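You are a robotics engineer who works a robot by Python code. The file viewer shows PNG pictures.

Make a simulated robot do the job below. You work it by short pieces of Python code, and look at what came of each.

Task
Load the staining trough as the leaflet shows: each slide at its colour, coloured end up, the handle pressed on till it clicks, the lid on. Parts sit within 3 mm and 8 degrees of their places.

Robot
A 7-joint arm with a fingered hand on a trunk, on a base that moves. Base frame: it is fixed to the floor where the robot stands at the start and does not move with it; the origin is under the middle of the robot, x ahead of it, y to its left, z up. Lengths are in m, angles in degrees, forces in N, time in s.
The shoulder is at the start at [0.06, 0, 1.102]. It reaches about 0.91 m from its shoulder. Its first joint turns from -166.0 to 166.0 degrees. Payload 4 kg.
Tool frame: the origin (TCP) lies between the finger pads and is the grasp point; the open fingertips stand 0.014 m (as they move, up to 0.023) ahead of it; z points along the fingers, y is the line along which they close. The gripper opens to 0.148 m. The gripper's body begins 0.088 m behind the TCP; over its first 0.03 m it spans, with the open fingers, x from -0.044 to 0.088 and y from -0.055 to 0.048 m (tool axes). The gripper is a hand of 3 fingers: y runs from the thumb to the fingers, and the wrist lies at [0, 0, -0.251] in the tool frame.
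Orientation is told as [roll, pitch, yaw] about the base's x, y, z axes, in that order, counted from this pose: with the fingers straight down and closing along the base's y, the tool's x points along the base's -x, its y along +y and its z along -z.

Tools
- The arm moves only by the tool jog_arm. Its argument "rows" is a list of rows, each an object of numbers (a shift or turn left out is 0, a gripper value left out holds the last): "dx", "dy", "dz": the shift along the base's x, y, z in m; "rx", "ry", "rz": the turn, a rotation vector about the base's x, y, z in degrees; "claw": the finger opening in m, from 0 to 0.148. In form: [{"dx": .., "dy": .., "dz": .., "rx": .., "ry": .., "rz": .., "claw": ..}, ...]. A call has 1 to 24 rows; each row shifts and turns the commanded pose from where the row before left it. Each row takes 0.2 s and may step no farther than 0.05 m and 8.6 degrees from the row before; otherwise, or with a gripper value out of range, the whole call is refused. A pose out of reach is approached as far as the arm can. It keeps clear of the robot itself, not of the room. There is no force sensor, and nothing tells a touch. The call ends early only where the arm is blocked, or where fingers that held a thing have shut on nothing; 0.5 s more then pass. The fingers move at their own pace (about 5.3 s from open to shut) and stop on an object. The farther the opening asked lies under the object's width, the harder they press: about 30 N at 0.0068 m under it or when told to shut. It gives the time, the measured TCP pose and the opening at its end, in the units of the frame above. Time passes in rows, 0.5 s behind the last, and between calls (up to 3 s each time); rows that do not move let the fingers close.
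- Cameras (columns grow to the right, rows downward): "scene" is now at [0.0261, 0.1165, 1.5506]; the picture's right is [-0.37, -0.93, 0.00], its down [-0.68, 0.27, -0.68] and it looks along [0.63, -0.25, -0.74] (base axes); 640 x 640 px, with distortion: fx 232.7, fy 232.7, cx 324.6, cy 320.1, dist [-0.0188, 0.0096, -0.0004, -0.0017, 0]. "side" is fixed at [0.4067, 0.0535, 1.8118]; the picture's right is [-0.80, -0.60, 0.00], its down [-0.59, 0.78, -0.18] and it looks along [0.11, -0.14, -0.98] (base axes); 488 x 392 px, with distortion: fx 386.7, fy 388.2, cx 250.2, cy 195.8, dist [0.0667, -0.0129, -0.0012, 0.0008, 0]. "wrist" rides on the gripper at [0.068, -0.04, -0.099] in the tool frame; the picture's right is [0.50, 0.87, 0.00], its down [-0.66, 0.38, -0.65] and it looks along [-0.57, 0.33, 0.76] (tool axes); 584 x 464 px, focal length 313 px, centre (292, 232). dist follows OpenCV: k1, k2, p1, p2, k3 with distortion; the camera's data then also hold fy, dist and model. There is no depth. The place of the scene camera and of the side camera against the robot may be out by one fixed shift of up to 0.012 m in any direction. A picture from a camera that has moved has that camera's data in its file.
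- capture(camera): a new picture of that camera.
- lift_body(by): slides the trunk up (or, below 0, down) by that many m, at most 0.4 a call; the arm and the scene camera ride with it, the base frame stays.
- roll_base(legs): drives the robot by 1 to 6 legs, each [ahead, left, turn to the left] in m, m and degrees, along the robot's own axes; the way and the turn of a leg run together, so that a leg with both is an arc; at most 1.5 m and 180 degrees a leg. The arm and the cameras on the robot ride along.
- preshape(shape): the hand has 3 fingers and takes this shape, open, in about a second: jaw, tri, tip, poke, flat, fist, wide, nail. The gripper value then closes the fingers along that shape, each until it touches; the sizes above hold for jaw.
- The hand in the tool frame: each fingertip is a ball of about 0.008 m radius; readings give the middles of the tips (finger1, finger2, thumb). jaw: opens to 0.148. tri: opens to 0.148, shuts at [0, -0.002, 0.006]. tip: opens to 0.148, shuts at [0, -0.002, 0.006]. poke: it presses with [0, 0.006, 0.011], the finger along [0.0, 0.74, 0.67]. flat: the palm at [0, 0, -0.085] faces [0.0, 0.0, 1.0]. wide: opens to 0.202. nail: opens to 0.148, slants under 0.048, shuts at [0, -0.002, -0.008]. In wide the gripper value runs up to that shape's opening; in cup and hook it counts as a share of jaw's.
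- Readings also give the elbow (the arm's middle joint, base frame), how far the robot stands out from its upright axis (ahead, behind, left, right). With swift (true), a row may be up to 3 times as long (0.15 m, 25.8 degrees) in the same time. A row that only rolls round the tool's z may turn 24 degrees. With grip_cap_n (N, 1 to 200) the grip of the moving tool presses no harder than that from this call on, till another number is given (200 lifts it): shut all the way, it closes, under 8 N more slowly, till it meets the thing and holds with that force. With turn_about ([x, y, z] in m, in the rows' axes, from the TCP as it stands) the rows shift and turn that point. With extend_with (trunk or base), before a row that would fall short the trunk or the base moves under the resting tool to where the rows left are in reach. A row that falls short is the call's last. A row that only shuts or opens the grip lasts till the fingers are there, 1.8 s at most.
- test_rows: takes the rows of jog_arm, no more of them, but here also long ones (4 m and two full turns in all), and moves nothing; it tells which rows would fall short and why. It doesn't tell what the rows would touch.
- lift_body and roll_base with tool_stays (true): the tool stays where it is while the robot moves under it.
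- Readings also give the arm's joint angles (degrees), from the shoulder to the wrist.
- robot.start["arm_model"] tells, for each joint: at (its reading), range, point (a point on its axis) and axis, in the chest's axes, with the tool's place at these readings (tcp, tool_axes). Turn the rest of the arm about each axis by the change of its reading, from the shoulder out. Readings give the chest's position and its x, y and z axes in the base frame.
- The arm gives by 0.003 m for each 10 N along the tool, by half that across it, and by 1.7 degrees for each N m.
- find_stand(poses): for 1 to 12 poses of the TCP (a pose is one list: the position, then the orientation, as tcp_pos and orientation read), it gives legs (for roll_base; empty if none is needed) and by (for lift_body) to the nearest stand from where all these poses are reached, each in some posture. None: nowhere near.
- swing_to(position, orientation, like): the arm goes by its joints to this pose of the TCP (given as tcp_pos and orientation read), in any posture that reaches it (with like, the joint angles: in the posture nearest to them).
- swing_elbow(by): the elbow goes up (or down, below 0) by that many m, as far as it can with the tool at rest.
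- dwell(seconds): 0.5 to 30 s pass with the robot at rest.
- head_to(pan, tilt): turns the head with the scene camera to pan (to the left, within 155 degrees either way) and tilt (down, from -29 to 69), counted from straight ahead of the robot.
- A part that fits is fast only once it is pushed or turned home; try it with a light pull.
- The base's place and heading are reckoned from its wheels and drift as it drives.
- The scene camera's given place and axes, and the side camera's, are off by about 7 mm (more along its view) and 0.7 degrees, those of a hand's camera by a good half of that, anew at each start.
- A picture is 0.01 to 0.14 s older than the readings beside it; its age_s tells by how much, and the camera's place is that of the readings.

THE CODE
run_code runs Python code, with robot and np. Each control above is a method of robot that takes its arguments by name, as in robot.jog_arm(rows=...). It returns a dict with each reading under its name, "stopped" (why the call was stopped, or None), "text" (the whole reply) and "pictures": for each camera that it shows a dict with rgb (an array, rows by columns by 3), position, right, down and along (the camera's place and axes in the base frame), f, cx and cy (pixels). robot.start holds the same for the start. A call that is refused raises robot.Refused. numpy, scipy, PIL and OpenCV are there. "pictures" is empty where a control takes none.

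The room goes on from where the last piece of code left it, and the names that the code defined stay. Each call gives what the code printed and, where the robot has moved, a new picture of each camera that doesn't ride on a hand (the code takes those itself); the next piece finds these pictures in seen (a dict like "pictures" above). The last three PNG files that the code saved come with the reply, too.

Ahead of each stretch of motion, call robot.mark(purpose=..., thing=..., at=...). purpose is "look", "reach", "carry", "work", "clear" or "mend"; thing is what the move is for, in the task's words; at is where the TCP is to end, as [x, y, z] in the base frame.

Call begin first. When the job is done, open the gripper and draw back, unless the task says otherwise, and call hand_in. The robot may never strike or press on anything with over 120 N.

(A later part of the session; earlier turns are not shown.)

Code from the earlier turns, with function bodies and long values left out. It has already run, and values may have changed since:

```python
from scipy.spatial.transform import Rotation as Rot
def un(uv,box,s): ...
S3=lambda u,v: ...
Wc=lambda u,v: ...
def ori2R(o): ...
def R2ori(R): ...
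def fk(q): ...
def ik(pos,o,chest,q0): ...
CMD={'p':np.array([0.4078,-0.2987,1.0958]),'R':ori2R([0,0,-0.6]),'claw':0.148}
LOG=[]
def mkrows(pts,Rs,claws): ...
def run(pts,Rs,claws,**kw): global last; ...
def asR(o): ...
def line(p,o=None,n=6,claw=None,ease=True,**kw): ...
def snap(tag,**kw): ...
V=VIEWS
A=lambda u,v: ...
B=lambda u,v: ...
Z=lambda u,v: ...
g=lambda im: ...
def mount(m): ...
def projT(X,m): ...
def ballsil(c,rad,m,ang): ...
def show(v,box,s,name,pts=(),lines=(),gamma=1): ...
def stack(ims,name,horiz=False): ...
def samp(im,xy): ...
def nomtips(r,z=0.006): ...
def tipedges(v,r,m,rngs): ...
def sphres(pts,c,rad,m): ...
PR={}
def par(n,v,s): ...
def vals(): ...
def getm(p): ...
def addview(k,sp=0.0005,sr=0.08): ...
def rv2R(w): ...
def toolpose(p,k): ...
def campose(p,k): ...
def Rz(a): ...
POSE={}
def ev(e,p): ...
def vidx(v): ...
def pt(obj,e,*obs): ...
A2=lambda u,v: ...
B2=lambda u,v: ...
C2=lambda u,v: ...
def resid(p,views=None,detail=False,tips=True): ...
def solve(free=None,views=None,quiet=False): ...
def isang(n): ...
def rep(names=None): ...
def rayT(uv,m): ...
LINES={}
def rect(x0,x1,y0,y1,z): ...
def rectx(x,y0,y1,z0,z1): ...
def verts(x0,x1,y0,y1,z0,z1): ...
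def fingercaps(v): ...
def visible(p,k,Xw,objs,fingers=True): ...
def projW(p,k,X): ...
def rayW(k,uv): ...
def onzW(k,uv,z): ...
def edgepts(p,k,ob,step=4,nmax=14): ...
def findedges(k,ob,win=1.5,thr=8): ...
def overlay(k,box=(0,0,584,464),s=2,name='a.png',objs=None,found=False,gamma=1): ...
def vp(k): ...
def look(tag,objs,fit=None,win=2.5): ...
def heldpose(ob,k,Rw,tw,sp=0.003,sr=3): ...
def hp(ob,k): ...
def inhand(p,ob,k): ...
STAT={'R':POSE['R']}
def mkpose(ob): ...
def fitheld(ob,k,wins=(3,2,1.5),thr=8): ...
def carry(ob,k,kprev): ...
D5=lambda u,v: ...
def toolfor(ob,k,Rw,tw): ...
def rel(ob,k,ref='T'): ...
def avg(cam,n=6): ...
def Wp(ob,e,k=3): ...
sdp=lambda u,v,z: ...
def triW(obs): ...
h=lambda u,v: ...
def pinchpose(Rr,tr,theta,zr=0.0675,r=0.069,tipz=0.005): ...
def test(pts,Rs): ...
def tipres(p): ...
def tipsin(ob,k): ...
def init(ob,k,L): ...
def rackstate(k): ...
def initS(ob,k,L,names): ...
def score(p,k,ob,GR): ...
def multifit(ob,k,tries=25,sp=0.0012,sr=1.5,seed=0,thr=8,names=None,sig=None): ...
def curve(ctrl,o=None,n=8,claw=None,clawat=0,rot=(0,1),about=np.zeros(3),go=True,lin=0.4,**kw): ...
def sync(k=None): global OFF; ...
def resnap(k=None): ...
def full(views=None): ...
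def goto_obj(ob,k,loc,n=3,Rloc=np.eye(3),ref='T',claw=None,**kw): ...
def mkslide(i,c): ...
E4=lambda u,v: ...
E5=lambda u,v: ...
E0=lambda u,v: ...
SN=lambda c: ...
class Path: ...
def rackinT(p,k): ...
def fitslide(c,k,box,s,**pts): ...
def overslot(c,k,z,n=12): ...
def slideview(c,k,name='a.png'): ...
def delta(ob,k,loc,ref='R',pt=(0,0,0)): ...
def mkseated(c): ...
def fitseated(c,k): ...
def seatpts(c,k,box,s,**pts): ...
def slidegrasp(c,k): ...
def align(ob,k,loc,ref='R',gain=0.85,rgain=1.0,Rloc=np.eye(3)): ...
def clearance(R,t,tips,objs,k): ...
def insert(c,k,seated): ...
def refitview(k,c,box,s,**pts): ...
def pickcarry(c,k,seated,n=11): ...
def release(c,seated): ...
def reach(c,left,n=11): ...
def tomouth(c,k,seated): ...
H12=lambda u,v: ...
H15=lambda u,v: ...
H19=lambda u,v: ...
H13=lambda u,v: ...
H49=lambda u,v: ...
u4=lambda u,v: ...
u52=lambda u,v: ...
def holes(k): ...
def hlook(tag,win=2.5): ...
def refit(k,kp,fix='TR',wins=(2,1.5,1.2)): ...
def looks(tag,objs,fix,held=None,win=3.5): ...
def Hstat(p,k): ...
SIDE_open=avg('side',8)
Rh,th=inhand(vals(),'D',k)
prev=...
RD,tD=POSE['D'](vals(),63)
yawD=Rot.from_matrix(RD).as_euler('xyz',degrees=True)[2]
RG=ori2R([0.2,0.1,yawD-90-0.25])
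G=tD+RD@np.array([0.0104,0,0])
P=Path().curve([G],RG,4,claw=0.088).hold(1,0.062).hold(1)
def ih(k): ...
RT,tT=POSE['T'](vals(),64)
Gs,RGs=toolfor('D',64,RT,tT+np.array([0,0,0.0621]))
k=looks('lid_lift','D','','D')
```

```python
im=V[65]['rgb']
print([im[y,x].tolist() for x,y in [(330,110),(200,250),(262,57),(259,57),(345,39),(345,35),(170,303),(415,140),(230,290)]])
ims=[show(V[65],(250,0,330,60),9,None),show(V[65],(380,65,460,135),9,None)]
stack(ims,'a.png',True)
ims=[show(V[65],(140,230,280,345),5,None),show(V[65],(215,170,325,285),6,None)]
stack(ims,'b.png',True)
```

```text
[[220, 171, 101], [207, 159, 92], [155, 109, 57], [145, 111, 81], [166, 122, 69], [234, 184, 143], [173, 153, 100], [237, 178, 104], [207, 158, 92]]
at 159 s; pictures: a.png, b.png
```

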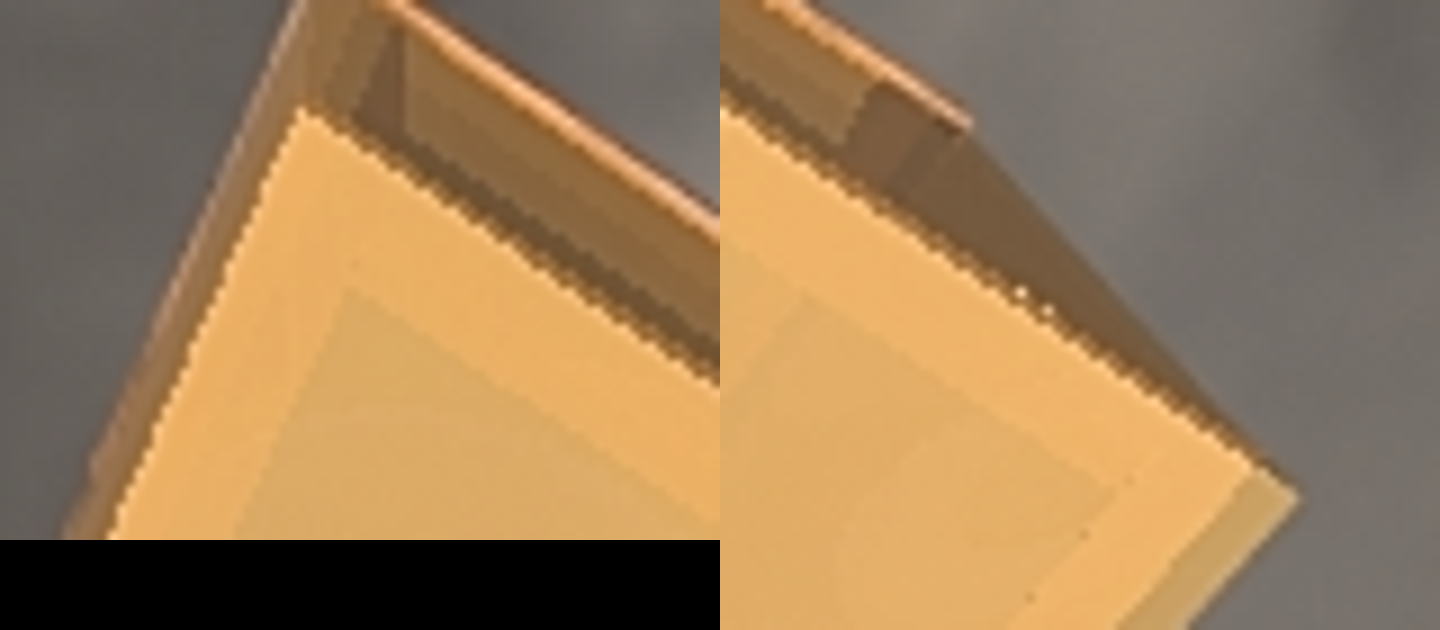

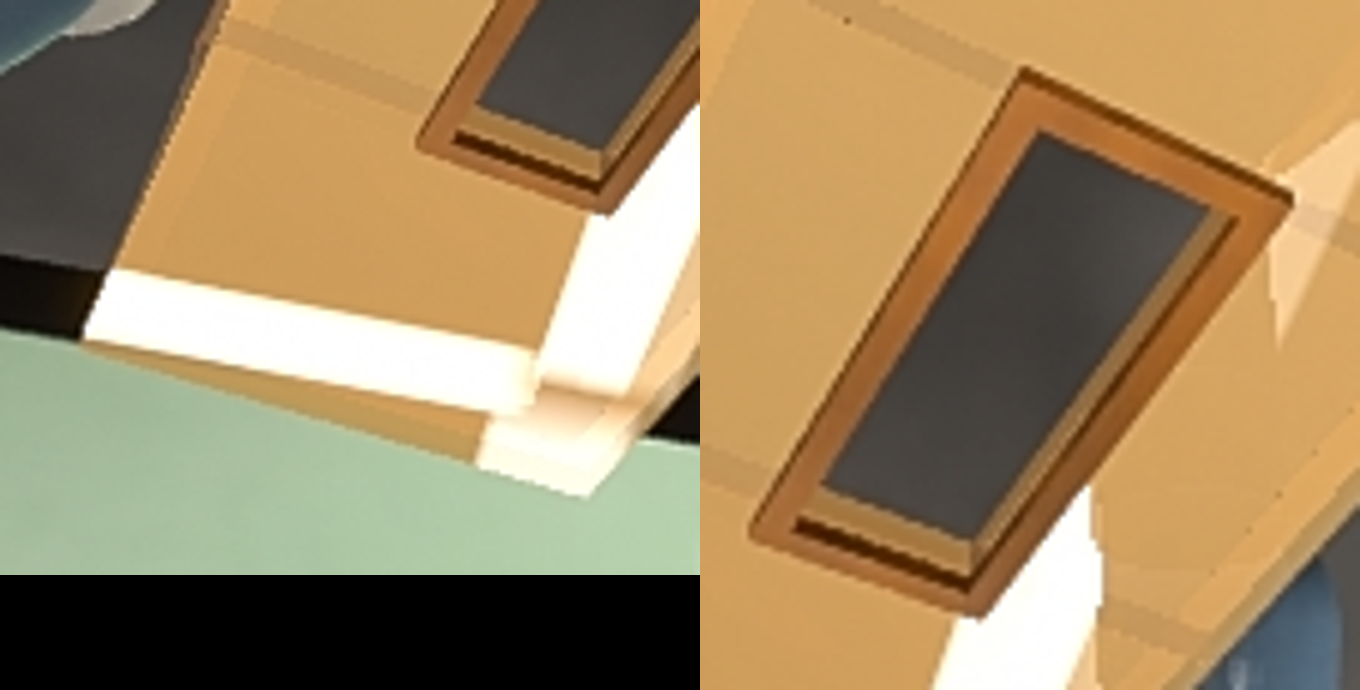

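```python
par('uh',0.0012,0.0004);PR['de'][0]=0.0005;PR['de'][1]=0.0005
LINES['D']=rect('-dx','dx','-dy','dy','dz')+rect('-dx-de','dx+de','-dy-de','dy+de','0')+verts('-dx','dx','-dy','dy','0.003','dz')+rect('-ux','ux','-uy','uy','dz+uh')+[('ux+uw,-uy-uw,dz+uh','ux+uw,uy+uw,dz+uh'),('-ux-uw,-uy-uw,dz+uh','ux+uw,-uy-uw,dz+uh'),('-ux-uw,uy+uw,dz','ux+uw,uy+uw,dz'),('-ux-uw,-uy-uw,dz','-ux-uw,uy+uw,dz')]
L65=[('-dx,dy,dz',un((301,105),(250,0),9)),('dx,dy,dz',un((1302-720,497),(380,65),9)),('dx+de,dy+de,0',un((970-720,112),(380,65),9)),('-dx,-dy,dz',un((78,348),(140,230),5)),('dx,-dy,dz',un((587,498),(140,230),5)),
 ('-ux,uy,dz+uh',un((1040-700,129),(215,170),6)),('ux,uy,dz+uh',un((1241-700,219),(215,170),6)),('ux,-uy,dz+uh',un((966-700,595),(215,170),6)),('-ux,-uy,dz+uh',un((793-700,531),(215,170),6)),
 ('ux+uw,-uy-uw,dz+uh',un((980-700,621),(215,170),6)),('-ux-uw,-uy-uw,dz+uh',un((749-700,537),(215,170),6))]
init('D',65,L65)
DD=['D_x','D_y','D_a','dx','dy','dz','ux','uy','de','uw','uh']
for w in (1.5,1.0):
    for kk in (60,63,65): findedges(kk,'D',w)
    solve(DD+hp('D',63)+hp('D',65)+vp(60),[0,13,49,52,60,63,65])
rep(DD)
for kk in (63,65): fitheld('D',kk,(1.0,));tipsin('D',kk);ih(kk)
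overlay(65,(140,0,460,345),3.5,'w.png')
Gs,RGs=toolfor('D',65,RT,tT+np.array([0,0,0.0621]));print(Gs,R2ori(RGs))
GH=Gs+np.array([0,0,0.081])
pts,Rs,cl=curve([(0.53,-0.39,0.98),(0.66,-0.19,1.01),GH+np.array([0,0,0.022]),GH],RGs,16,go=False,rot=(0.05,0.85))
rows=mkrows(pts+[Gs],Rs+[RGs],cl+[None]);print([round(float(np.linalg.norm([r['dx'],r['dy'],r['dz']])),3) for r in rows])
print(np.array(pts).round(3))
print(robot.test_rows(rows=rows)['text'])
```

```text
iters 7 rms 1.057 n 28
iters 4 rms 1.273 n 1771
iters 3 rms 1.201 n 1767
D_x=509.4±0.1; D_y=-425.5±0.1; D_a=-15.18°±0.06; dx=24.8±0.0; dy=60.1±0.1; dz=40.2±0.1; ux=6.2±0.0; uy=17.5±0.0; de=0.2±0.0; uw=2.1±0.0; uh=1.6±0.0
iters 1 rms 0.514 n 192
hD63_0=-0.1±0.0; hD63_1=-0.1±0.0; hD63_2=-0.0±0.0; hD63_3=0.38°±0.04; hD63_4=-0.03°±0.03; hD63_5=-0.11°±0.02
D world [ 0.4957 -0.431   0.7997] [ -0.1576  -0.0337 -24.6339] 186
tips in D [[43.8, 70.8, 25.1], [61.8, -36.7, 25.1], [-41.9, 0.2, 25.7]]
in hand [ -7.89 -23.17  31.21] [179.98   0.22  99.81]
iters 1 rms 0.503 n 190
hD65_0=0.0±0.0; hD65_1=-0.1±0.0; hD65_2=0.3±0.0; hD65_3=0.46°±0.05; hD65_4=0.18°±0.03; hD65_5=-0.03°±0.02
D world [ 0.4986 -0.4225  0.8346] [  0.3996  -0.493  -24.253 ] 184
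tips in D [[30.4, 23.9, 26.5], [30.7, -25.8, 26.6], [-31.4, -1.0, 24.3]]
in hand [  1.01 -10.79  31.47] [-179.51    0.16   89.62]
[ 0.7269 -0.0837  0.8929] [  -0.1586   -0.4932 -102.6639]
[0.015, 0.022, 0.028, 0.035, 0.041, 0.046, 0.048, 0.048, 0.044, 0.038, 0.031, 0.023, 0.015, 0.009, 0.005, 0.003, 0.081]
[[ 0.512 -0.423  0.882]
 [ 0.518 -0.412  0.9  ]
 [ 0.529 -0.395  0.919]
 [ 0.545 -0.37   0.938]
 [ 0.565 -0.338  0.955]
 [ 0.588 -0.301  0.969]
 [ 0.613 -0.262  0.98 ]
 [ 0.639 -0.222  0.988]
 [ 0.663 -0.185  0.992]
 [ 0.683 -0.152  0.993]
 [ 0.7   -0.126  0.991]
 [ 0.712 -0.107  0.988]
 [ 0.72  -0.094  0.984]
 [ 0.725 -0.087  0.98 ]
 [ 0.727 -0.084  0.977]
 [ 0.727 -0.084  0.974]]
every row is in reach
fingertips at the last pose, as now bent (base frame): [[0.75, -0.064, 0.887], [0.74, -0.113, 0.888], [0.685, -0.075, 0.886]]
at 159 s; pictures: scene, side, w.png
```

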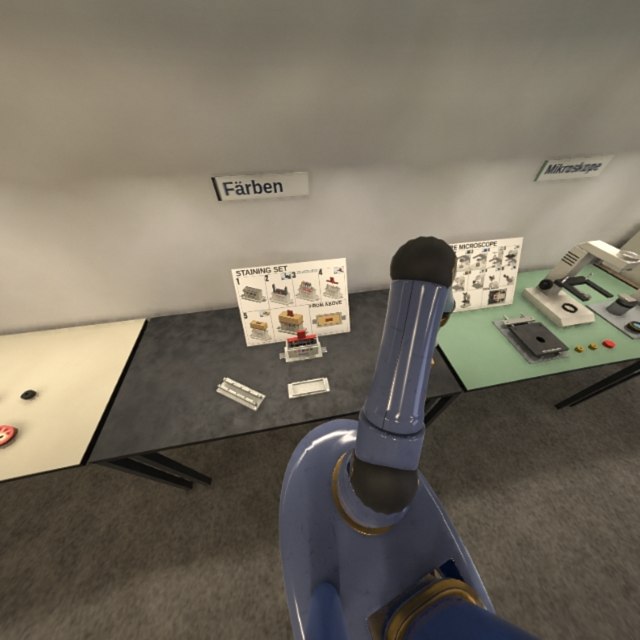

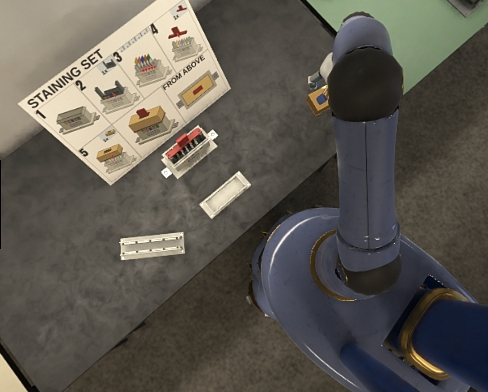

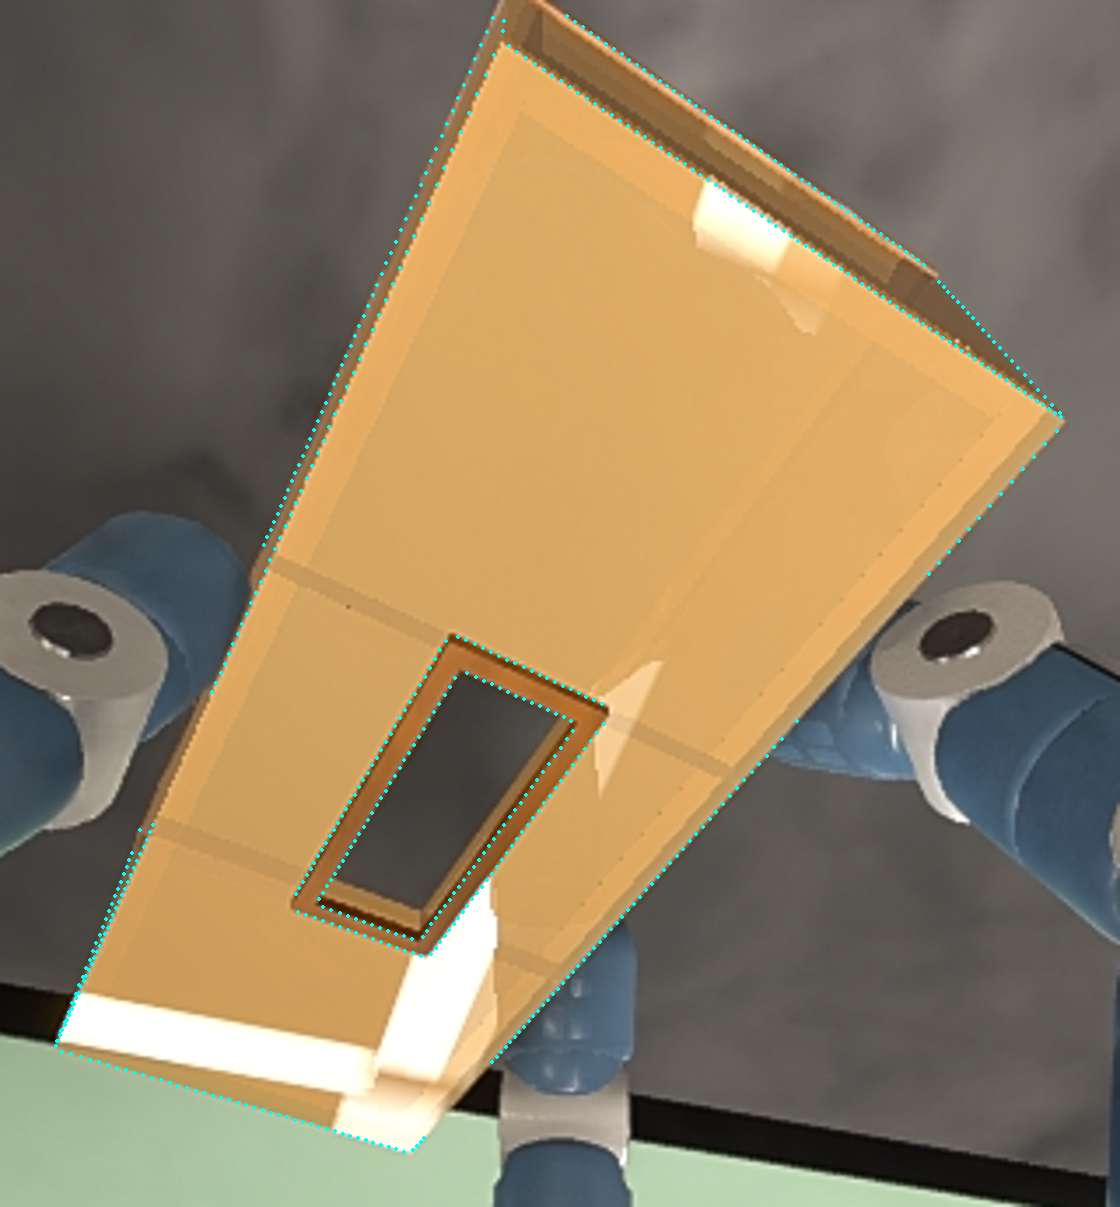

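```python
GH=Gs+np.array([0,0,0.043])
ctrl=[(0.53,-0.39,0.98),(0.66,-0.19,1.01),GH+np.array([0,0,0.085]),GH+np.array([0,0,0.05]),GH]
pts,Rs,cl=curve(ctrl,RGs,18,go=False,rot=(0.05,0.7))
rows=mkrows(pts,Rs,cl);print([round(float(np.linalg.norm([r['dx'],r['dy'],r['dz']])),3) for r in rows])
Rh,th=inhand(vals(),'D',65)
loc=np.array([RT.T@(q+Q@th-tT) for q,Q in zip(pts,Rs)])*1000;print(loc.round(0))
ok=all((z>145) or (abs(x)<8 and abs(y)<20) or abs(y)>130 for x,y,z in loc) and max(np.linalg.norm([r['dx'],r['dy'],r['dz']]) for r in rows)<0.05
print(ok)
def dlook(tag,win=3):
    k=looks(tag,'TRHD','T','D',win=win);fitheld('D',k,(1.5,1.2,1.0));rel('D',k,'T');ih(k);tipsin('D',k)
    overlay(k,(140,0,460,345),3.5,'w.png');return k
if ok:
    run(pts,Rs,cl);k=dlook('lid_over')
```

```text
[0.017, 0.023, 0.03, 0.037, 0.044, 0.048, 0.05, 0.048, 0.043, 0.036, 0.028, 0.021, 0.015, 0.012, 0.011, 0.01, 0.009, 0.007]
[[-137. -374.   52.]
 [-133. -361.   71.]
 [-125. -339.   90.]
 [-114. -310.  110.]
 [-101. -272.  128.]
 [ -85. -230.  143.]
 [ -68. -185.  155.]
 [ -52. -141.  163.]
 [ -37. -101.  167.]
 [ -25.  -68.  168.]
 [ -15.  -42.  165.]
 [  -9.  -24.  159.]
 [  -4.  -12.  151.]
 [  -2.   -5.  141.]
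 [  -1.   -2.  131.]
 [  -0.   -0.  121.]
 [  -0.   -0.  112.]
 [  -0.    0.  105.]]
True
t 163.6 stopped None | cmd [ 0.7269 -0.0837  0.9359] [  -0.16   -0.49 -102.66] | read [0.7257, -0.0832, 0.9349] [0.0, -0.6, -102.5] open 0.0621
  tips [[0.029, 0.0194, 0.0055], [-0.0305, 0.0193, 0.0059], [0.0003, -0.0425, 0.0059]] q [-15.0, 35.5, -21.0, 95.3, 14.6, 52.2, 0.5] chest [0.1765, -0.0721, 1.1029]
view 66 lid_over [ 0.7049 -0.007   1.0324] [ 0.9545  0.2983 -0.0062] [ 0.1922 -0.6305 -0.752 ] noise 1.29
iters 1 rms 0.774 n 43
v66_0=0.4±0.1; v66_1=1.5±0.1; v66_2=0.6±0.3; v66_3=0.02°±0.06; v66_4=-0.06°±0.05; v66_5=-0.03°±0.05
tool [ 0.7274 -0.0816  0.9351] [  -0.0072   -0.5243 -102.6043] [37] err mm [ 0.4291  2.065  -0.8104]
iters 3 rms 0.61 n 217
hD66_0=-0.0±0.0; hD66_1=-0.2±0.0; hD66_2=0.7±0.0; hD66_3=1.37°±0.06; hD66_4=0.19°±0.03; hD66_5=0.10°±0.02
D world [ 0.7161 -0.0783  0.9032] [  0.1644   1.2198 -12.3294] 174
D in T mm [ -0.894    2.176  103.8545] deg [ 0.1644  1.2198 -0.0504]
in hand [  1.1  -11.74  31.88] [-179.31   -1.21   89.71]
tips in D [[30.7, 28.1, 26.7], [30.3, -31.4, 27.0], [-31.3, -0.3, 25.3]]
at 164 s; pictures: scene, side, w.png
```

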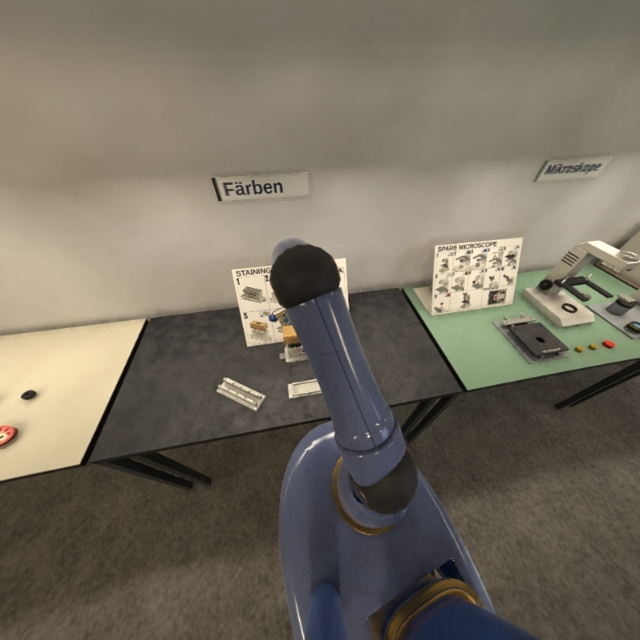

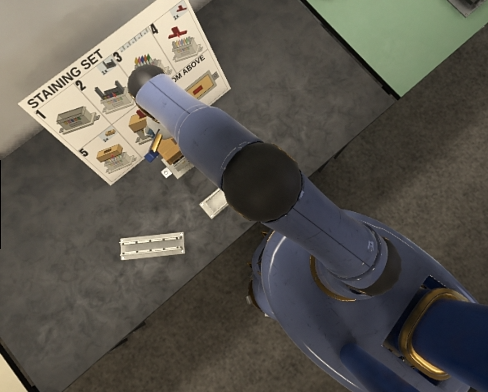

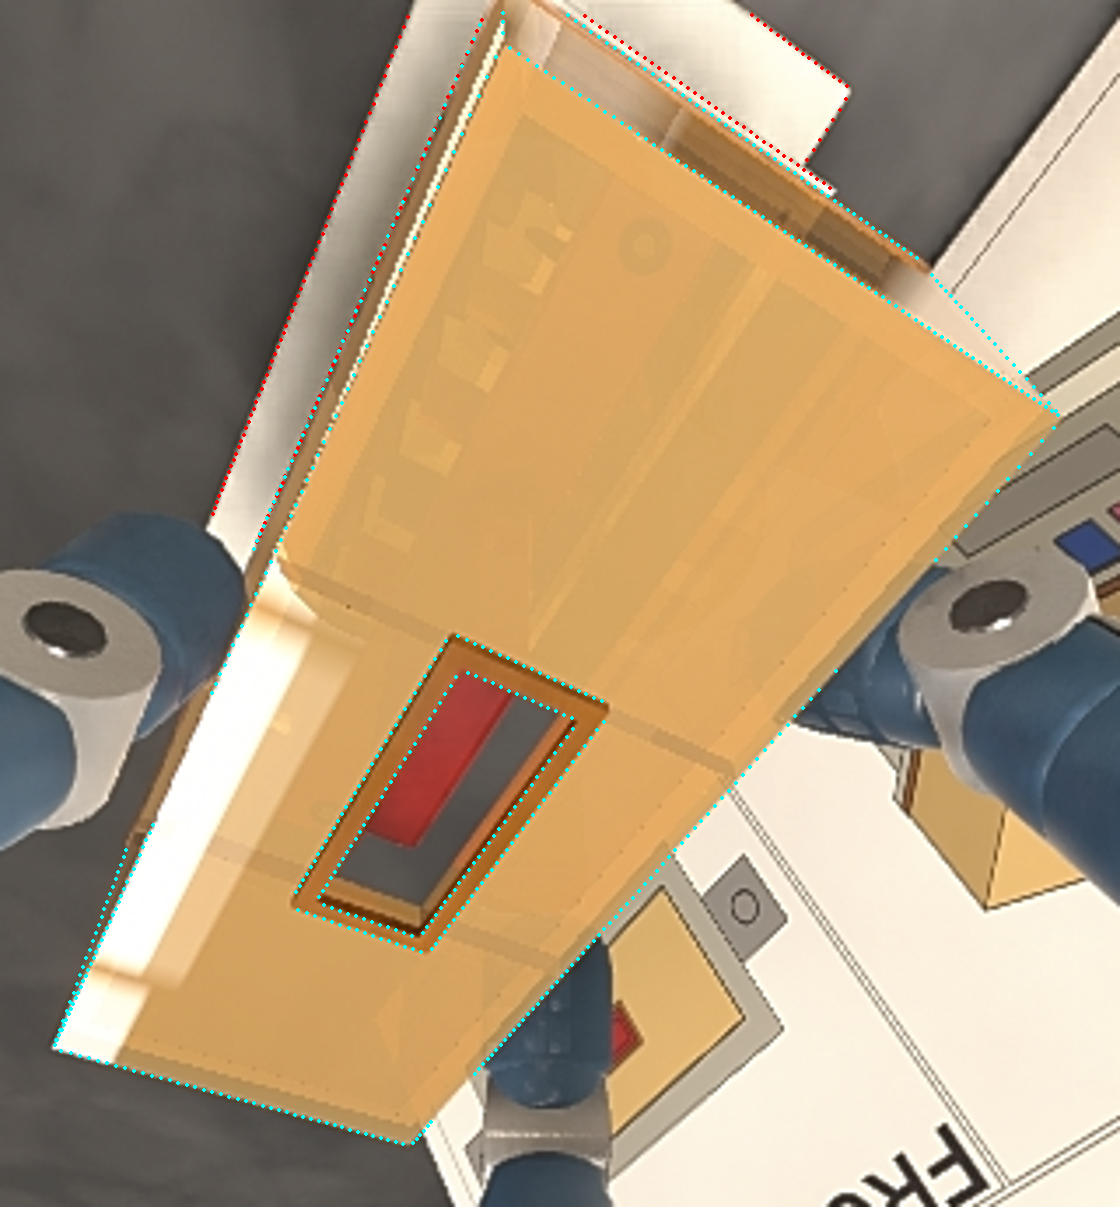

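```python
print(((projW(vals(),66,[Wp('H','gx,-gy,gz',66)])[0]+0.5-(140,0))*3.5).round(),'seen (417,846)')
G,RG=align('D',66,[0,0,0.0730],ref='T',gain=0.65,rgain=0.8)
print((G-CMD['p'])*1000,R2ori(RG))
u=(projW(vals(),66,[Wp('H','gx,-gy,gz',66)])[0]+0.5-(140,0))*3.5
if np.linalg.norm(u-(417,846))<9:
    p0=CMD['p'].copy()
    pts=[np.r_[G[:2],p0[2]+(G[2]-p0[2])*a] for a in (0.05,0.14,0.27,0.45,0.66,0.86,1)]
    run(pts,[RG]*len(pts),[None]*len(pts));k=dlook('lid_low')
```

```text
[413. 852.] seen (417,846)
[ -0.2472  -1.3098 -30.6572] [   0.818    -0.6188 -102.6317]
t 165.4 stopped None | cmd [ 0.7267 -0.085   0.9053] [   0.82   -0.62 -102.63] | read [0.7263, -0.0839, 0.9058] [0.8, -0.8, -102.6] open 0.0621
  tips [[0.029, 0.0194, 0.0055], [-0.0305, 0.0193, 0.0059], [0.0003, -0.0425, 0.0059]] q [-14.4, 37.6, -20.1, 97.7, 15.5, 46.8, -0.3] chest [0.1764, -0.0721, 1.1029]
view 67 lid_low [ 0.7007 -0.0066  1.0016] [0.9547 0.2978 0.0038] [ 0.2016 -0.6369 -0.7441] noise 1.2
iters 1 rms 1.143 n 34
v67_0=0.1±0.1; v67_1=1.3±0.1; v67_2=0.2±0.3; v67_3=-0.25°±0.06; v67_4=0.03°±0.08; v67_5=-0.05°±0.06
tool [ 0.7259 -0.0824  0.9051] [   0.7881   -1.0534 -102.6966] [28] err mm [-0.8051  2.6209 -0.1287]
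iters 2 rms 0.699 n 178
hD67_0=0.0±0.0; hD67_1=-0.0±0.0; hD67_2=-0.0±0.0; hD67_3=0.01°±0.05; hD67_4=0.04°±0.03; hD67_5=0.00°±0.02
D world [ 0.715  -0.0794  0.8731] [ -0.3304   0.4364 -12.4182] 144
D in T mm [-1.7444  0.8869 73.7465] deg [-0.3304  0.4364 -0.1392]
in hand [  1.15 -11.75  31.84] [-179.27   -1.22   89.71]
tips in D [[30.7, 28.0, 26.6], [30.3, -31.5, 27.0], [-31.3, -0.4, 25.3]]
at 165 s; pictures: scene, side, w.png
```

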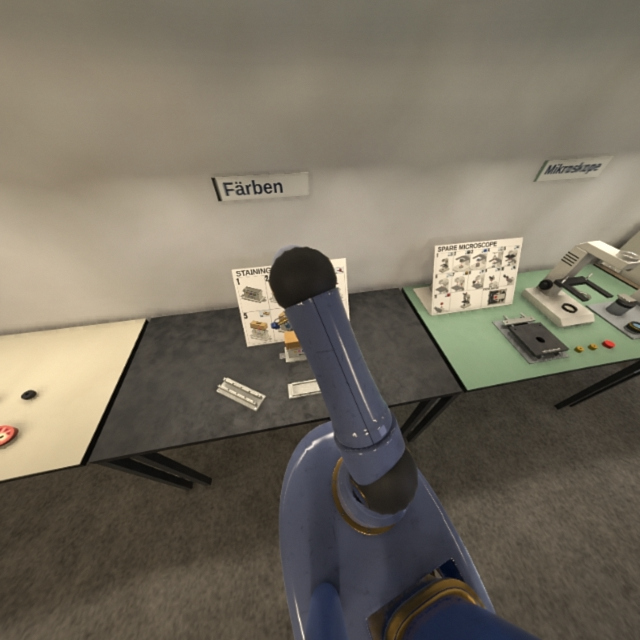

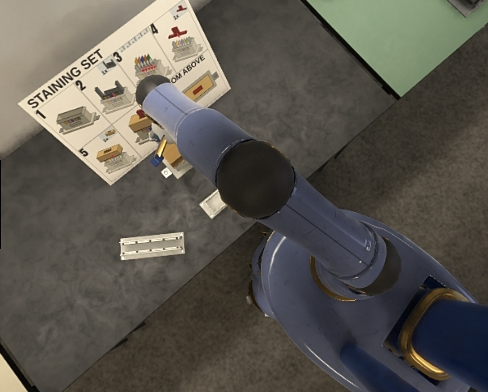

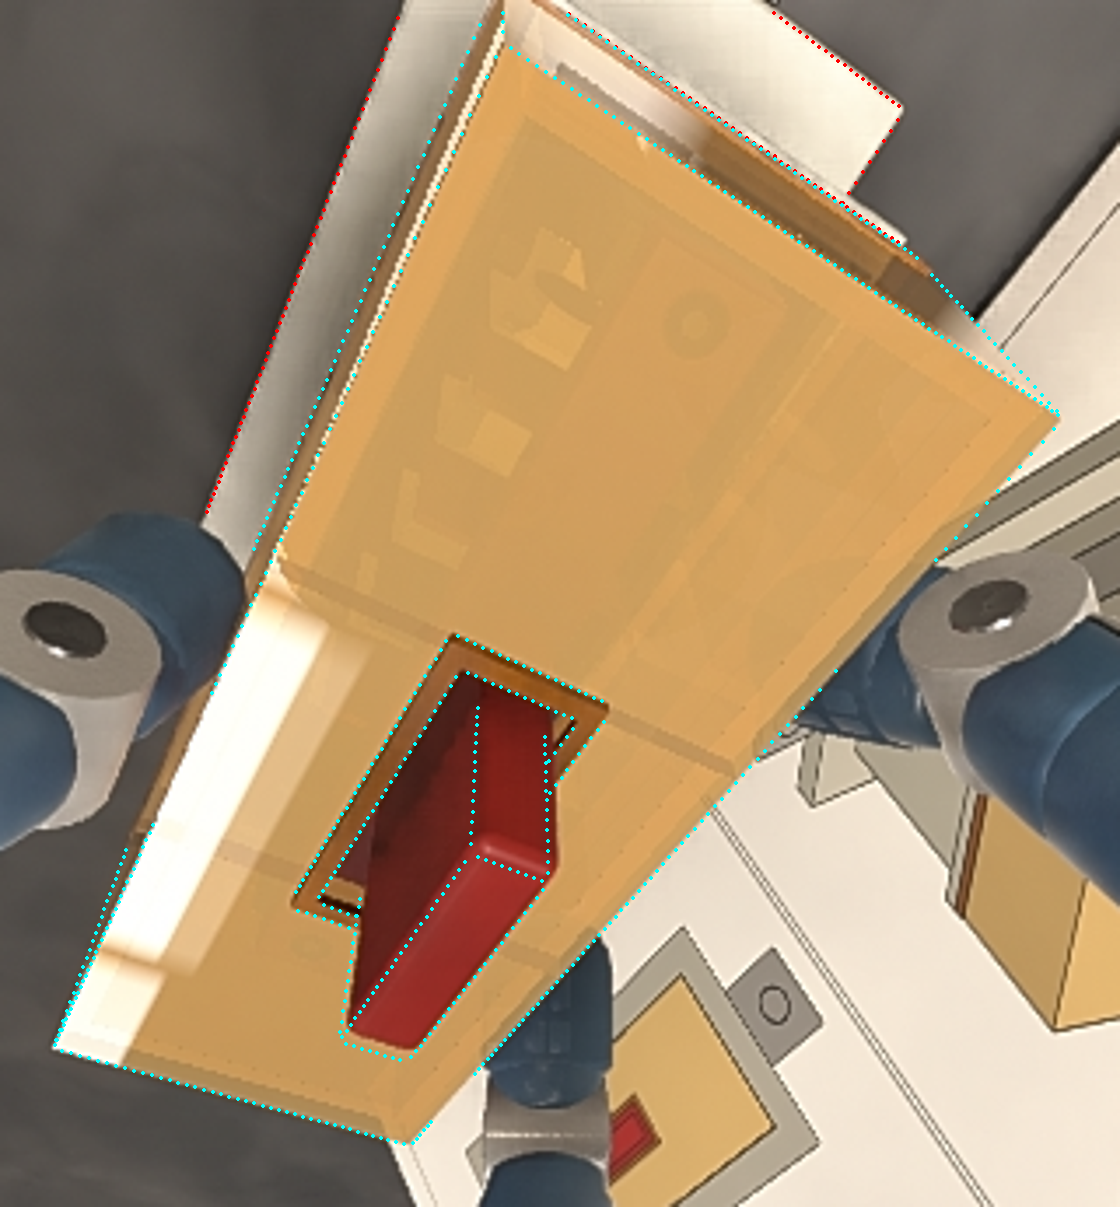

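```python
k=67
for w in (3,2,1.5,1.2):
    n=[findedges(k,o,w) for o in 'TH'];solve(vp(k),[k],quiet=w!=1.2)
rep(vp(k));print(n);rel('D',k,'T');R,t=toolpose(vals(),k);print((t-CMD['p'])*1000)
overlay(k,(140,0,460,345),3.5,'w.png')
```

```text
iters 3 rms 0.731 n 213
v67_0=-0.3±0.0; v67_1=1.2±0.1; v67_2=1.4±0.1; v67_3=0.15°±0.06; v67_4=-0.26°±0.03; v67_5=0.18°±0.05
[22, 41]
D in T mm [-2.0764  0.9114 74.8892] deg [0.1171 0.2385 0.0941]
[-1.2732  2.5382  1.0471]
at 165 s; pictures: w.png
```

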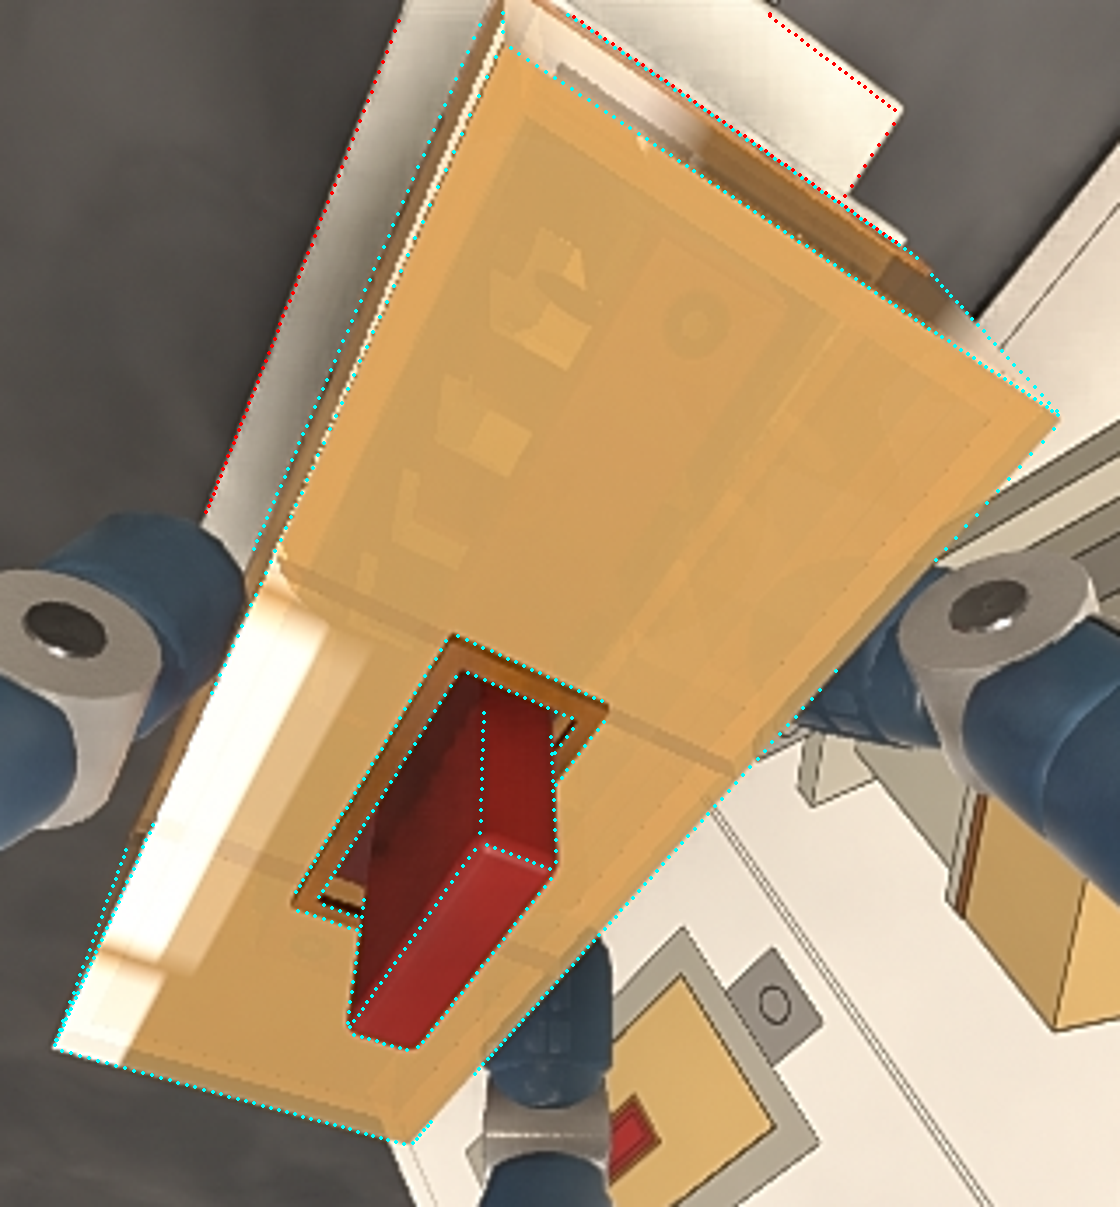

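```python
d=RT@np.array([0.0015,-0.0007,0])
Path().steps([d+np.array([0,0,z]) for z in (-0.0008,-0.002,-0.004,-0.0065,-0.009,-0.0115,-0.0133)]).go()
k=looks('lid_seat','TRHD','TH','D',win=3);fitheld('D',k,(1.5,1.2,1.0));rel('D',k,'T');ih(k);tipsin('D',k)
overlay(k,(140,0,460,345),3.5,'w.png')
```

```text
t 167.3 stopped None | cmd [ 0.728 -0.086  0.892] [   0.82   -0.62 -102.63] | read [0.7276, -0.0866, 0.891] [0.6, -0.7, -102.5] open 0.0623
  tips [[0.029, 0.0194, 0.0055], [-0.0299, 0.0191, 0.0064], [0.0003, -0.0425, 0.0059]] q [-13.7, 39.4, -19.5, 97.2, 16.0, 45.7, -0.8] chest [0.1761, -0.0721, 1.1029]
view 68 lid_seat [ 0.7031 -0.0094  0.9889] [0.9544 0.2983 0.0036] [ 0.201  -0.634  -0.7467] noise 1.99
iters 4 rms 1.064 n 86
v68_0=0.4±0.0; v68_1=1.4±0.0; v68_2=1.5±0.1; v68_3=-0.07°±0.04; v68_4=-0.12°±0.02; v68_5=0.12°±0.04
tool [ 0.728  -0.0848  0.8925] [   0.7303   -0.7035 -102.4512] [32, 48] err mm [-0.0551  1.1878  0.5795]
iters 3 rms 0.859 n 231
hD68_0=0.0±0.0; hD68_1=-0.5±0.0; hD68_2=-1.2±0.0; hD68_3=-0.49°±0.07; hD68_4=0.02°±0.03; hD68_5=-0.00°±0.02
D world [ 0.7168 -0.0815  0.8616] [  0.0347   0.0069 -12.1618] 145
D in T mm [ 0.5494 -0.8557 62.2726] deg [0.0347 0.0069 0.1172]
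in hand [  1.19 -11.95  30.74] [-179.26   -0.73   89.71]
tips in D [[31.2, 28.0, 25.3], [30.6, -30.9, 25.1], [-30.9, -0.4, 24.5]]
at 167 s; pictures: scene, side, w.png
```

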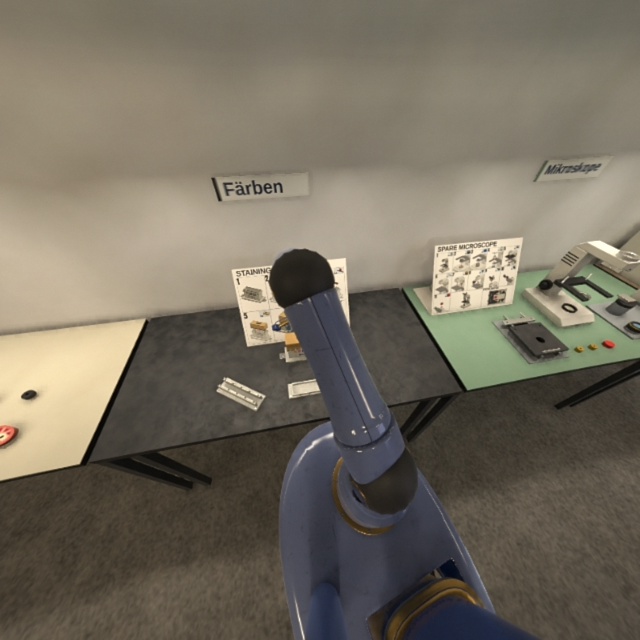

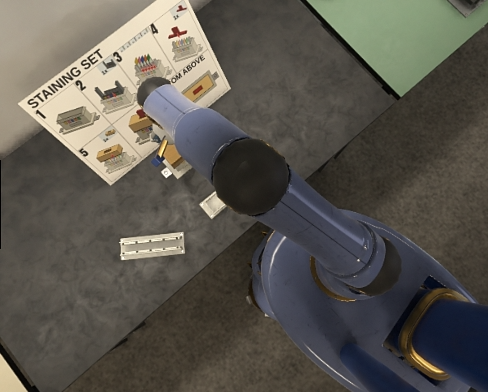

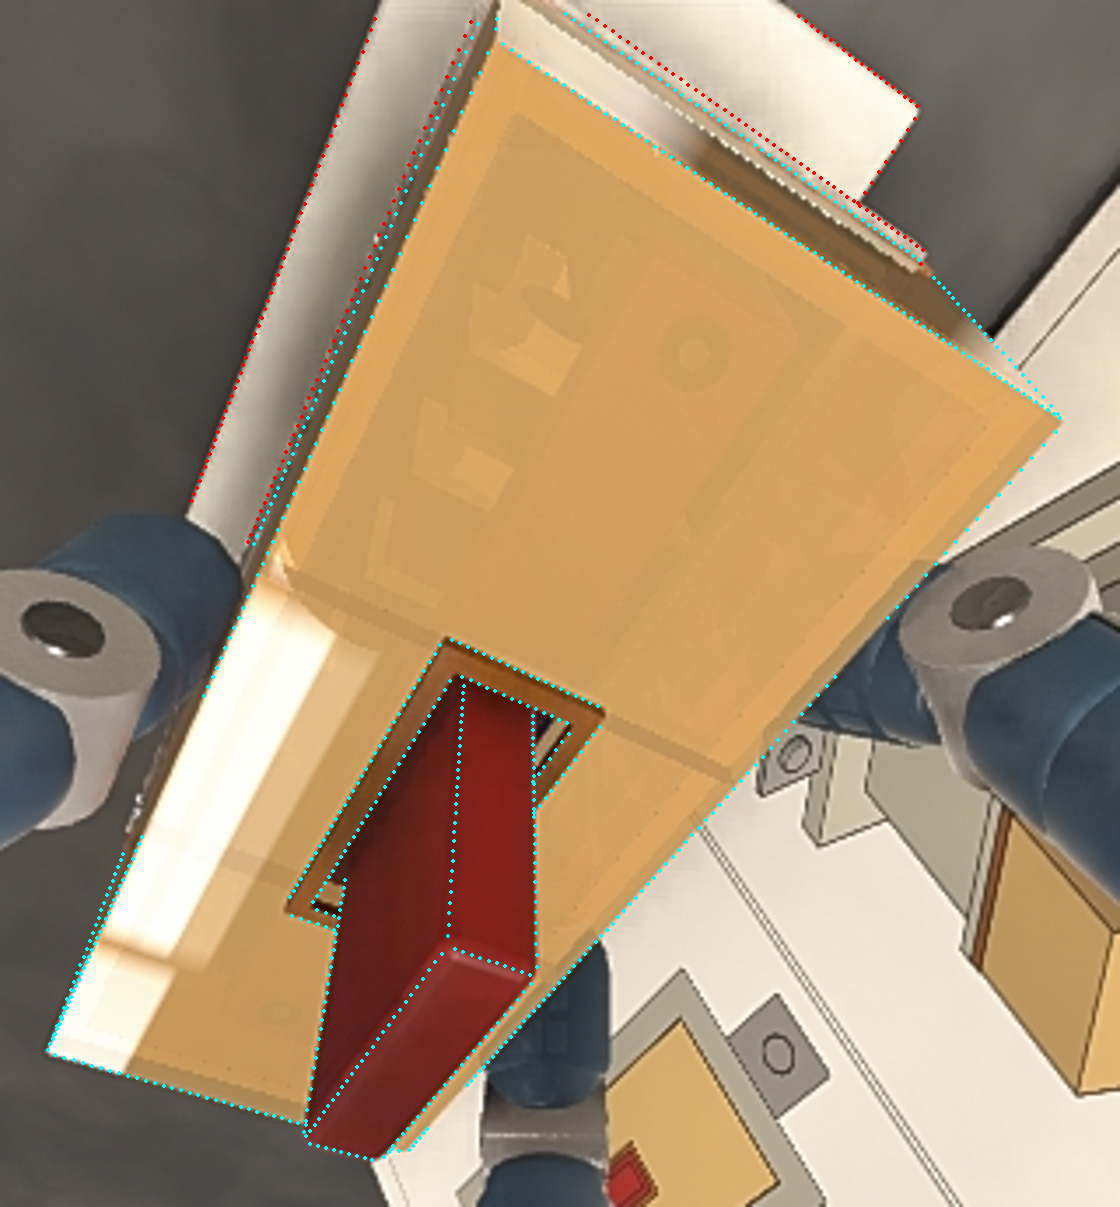

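```python
E=np.array([0.585,0.0,0.995])
robot.mark(purpose='clear',thing='lid',at=[float(x) for x in E])
p0=CMD['p'].copy()
P=Path().hold(1,0.094).curve([np.r_[p0[:2],0.95],np.r_[p0[:2],1.0],np.r_[p0[0]-0.01,p0[1]+0.005,1.01],E],ori2R([0,0,-102.6]),12)
print((np.array([RT.T@(q-tT) for q in P.p])*1000).round(0))
P.go()
HELDk=None
def Dstat(p,k):
    if k<69: return Rz(p['D_a']),np.array([p['D_x'],p['D_y'],p['zt']])
    R,t=POSE['T'](p,k);return R@rv2R(np.array([p['F_rx'],p['F_ry'],p['F_a']])),t+R@np.array([p['F_x'],p['F_y'],p['F_z']])
for n,v,s in [('F_x',0.0005,0.003),('F_y',-0.0008,0.003),('F_z',0.0622,0.005),('F_rx',0,0.05),('F_ry',0,0.05),('F_a',0,0.05)]: par(n,v,s)
STAT['D']=Dstat
k=looks('final','TRHD','T',None,win=3)
FN=['F_x','F_y','F_z','F_rx','F_ry','F_a']
for w in (2,1.5,1.2):
    n=findedges(k,'D',w);solve(FN,[k],quiet=w!=1.2)
rel('D',k,'T')
u=projW(vals(),k,[tT+np.array([0,0,0.065])])[0].round().astype(int);box=(u[0]-100,u[1]-110,u[0]+100,u[1]+100)
overlay(k,box,5,'w.png',objs='TDH');show(V[k],box,5,'a.png')
```

```text
[[  12.   -3.   93.]
 [  12.   -3.  103.]
 [  12.   -3.  118.]
 [  12.   -3.  135.]
 [  11.   -2.  153.]
 [   7.   -1.  170.]
 [  -0.    1.  184.]
 [ -13.    5.  194.]
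 [ -33.   12.  199.]
 [ -59.   21.  201.]
 [ -90.   31.  200.]
 [-121.   42.  198.]
 [-146.   51.  196.]]
t 171.4 stopped None | cmd [0.585 0.    0.995] [   0.     0.  -102.6] | read [0.5839, 0.0008, 0.9934] [0.3, -0.5, -102.7] open 0.0937
  tips [[0.047, 0.0275, 0.0057], [-0.0469, 0.0267, 0.0063], [0.0002, -0.0552, 0.0064]] q [-33.7, 9.2, -22.5, 122.4, 3.9, 49.0, 20.9] chest [0.1765, -0.0721, 1.1026]
view 69 final [0.5599 0.0784 1.0917] [0.954  0.2998 0.0008] [ 0.1991 -0.6312 -0.7497] noise 1.12
iters 3 rms 1.073 n 97
v69_0=-0.4±0.2; v69_1=0.7±0.2; v69_2=0.9±0.3; v69_3=0.02°±0.05; v69_4=-0.15°±0.06; v69_5=0.07°±0.05
tool [0.5835 0.0023 0.9944] [   0.4542   -0.4427 -102.5581] [91] err mm [-1.5367  2.2766 -0.6367]
iters 1 rms 0.908 n 159
D in T mm [ 1.7941 -1.5631 60.7254] deg [-0.3571 -0.129  -0.2717]
at 171 s; pictures: scene, side, w.png, a.png
```

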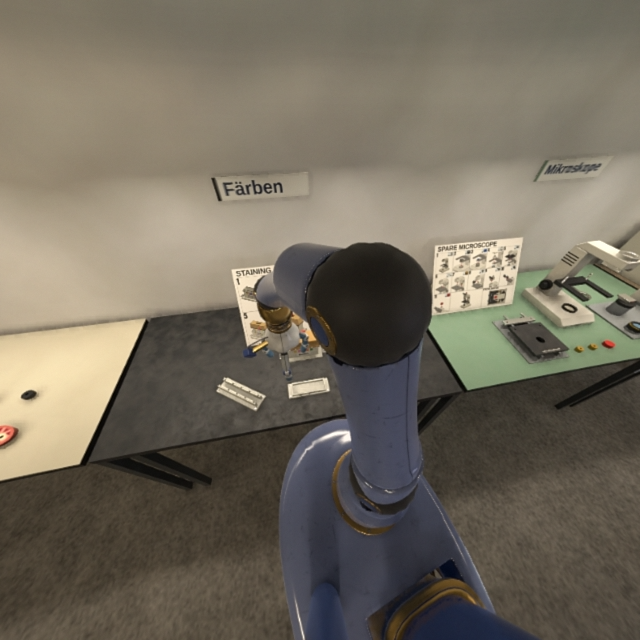

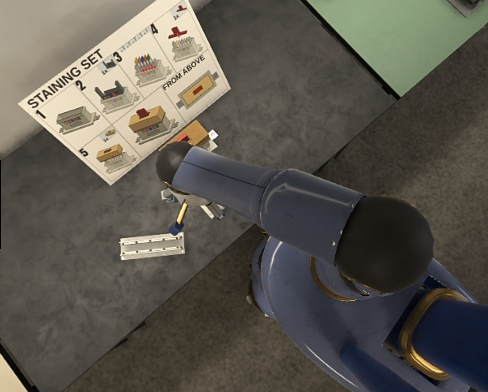

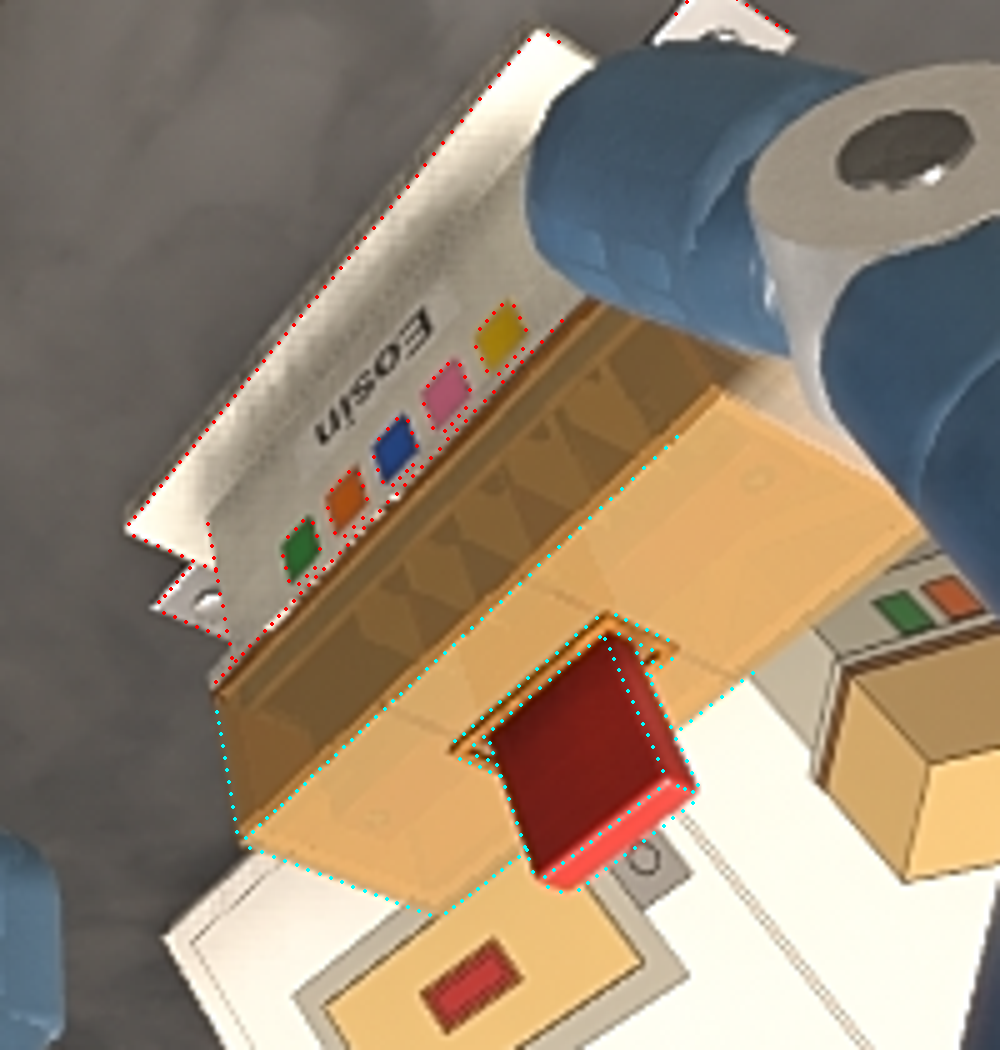

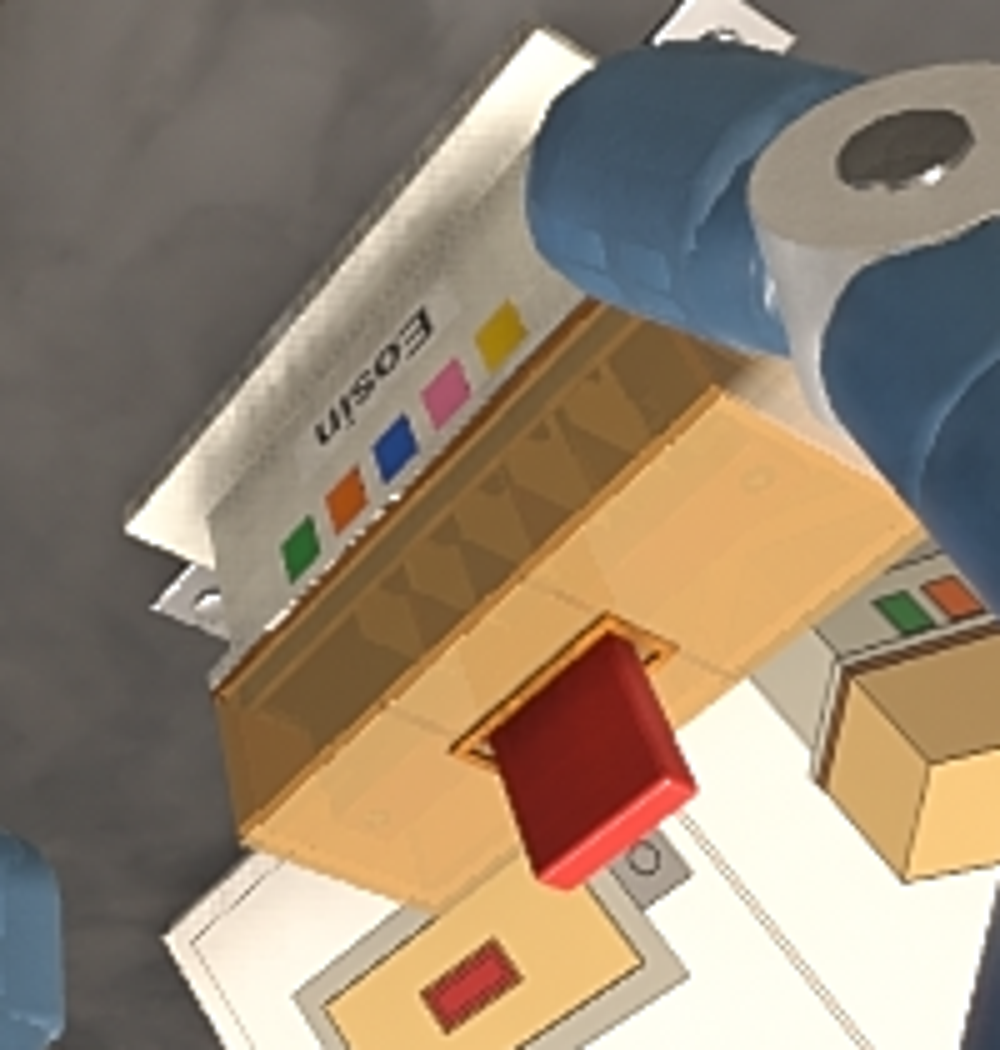

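```python
PR['F_z'][0]=0.0621
for w in (1.5,1.2):
    findedges(69,'D',w);solve(['F_x','F_y','F_rx','F_ry','F_a'],[69],quiet=w!=1.2)
rel('D',69,'T')
s0=robot.start['pictures']['side'];s1=avg('side',6)
stack([show(s,(0,0,400,290),2.2,None) for s in (s0,SIDE_open,s1)],'a.png')
show(V[69],(0,0,584,464),2,'b.png')
```

```text
iters 3 rms 0.888 n 170
D in T mm [ 0.2958 -0.2295 62.1   ] deg [0.2473 0.1033 0.4017]
at 171 s; pictures: a.png, b.png
```

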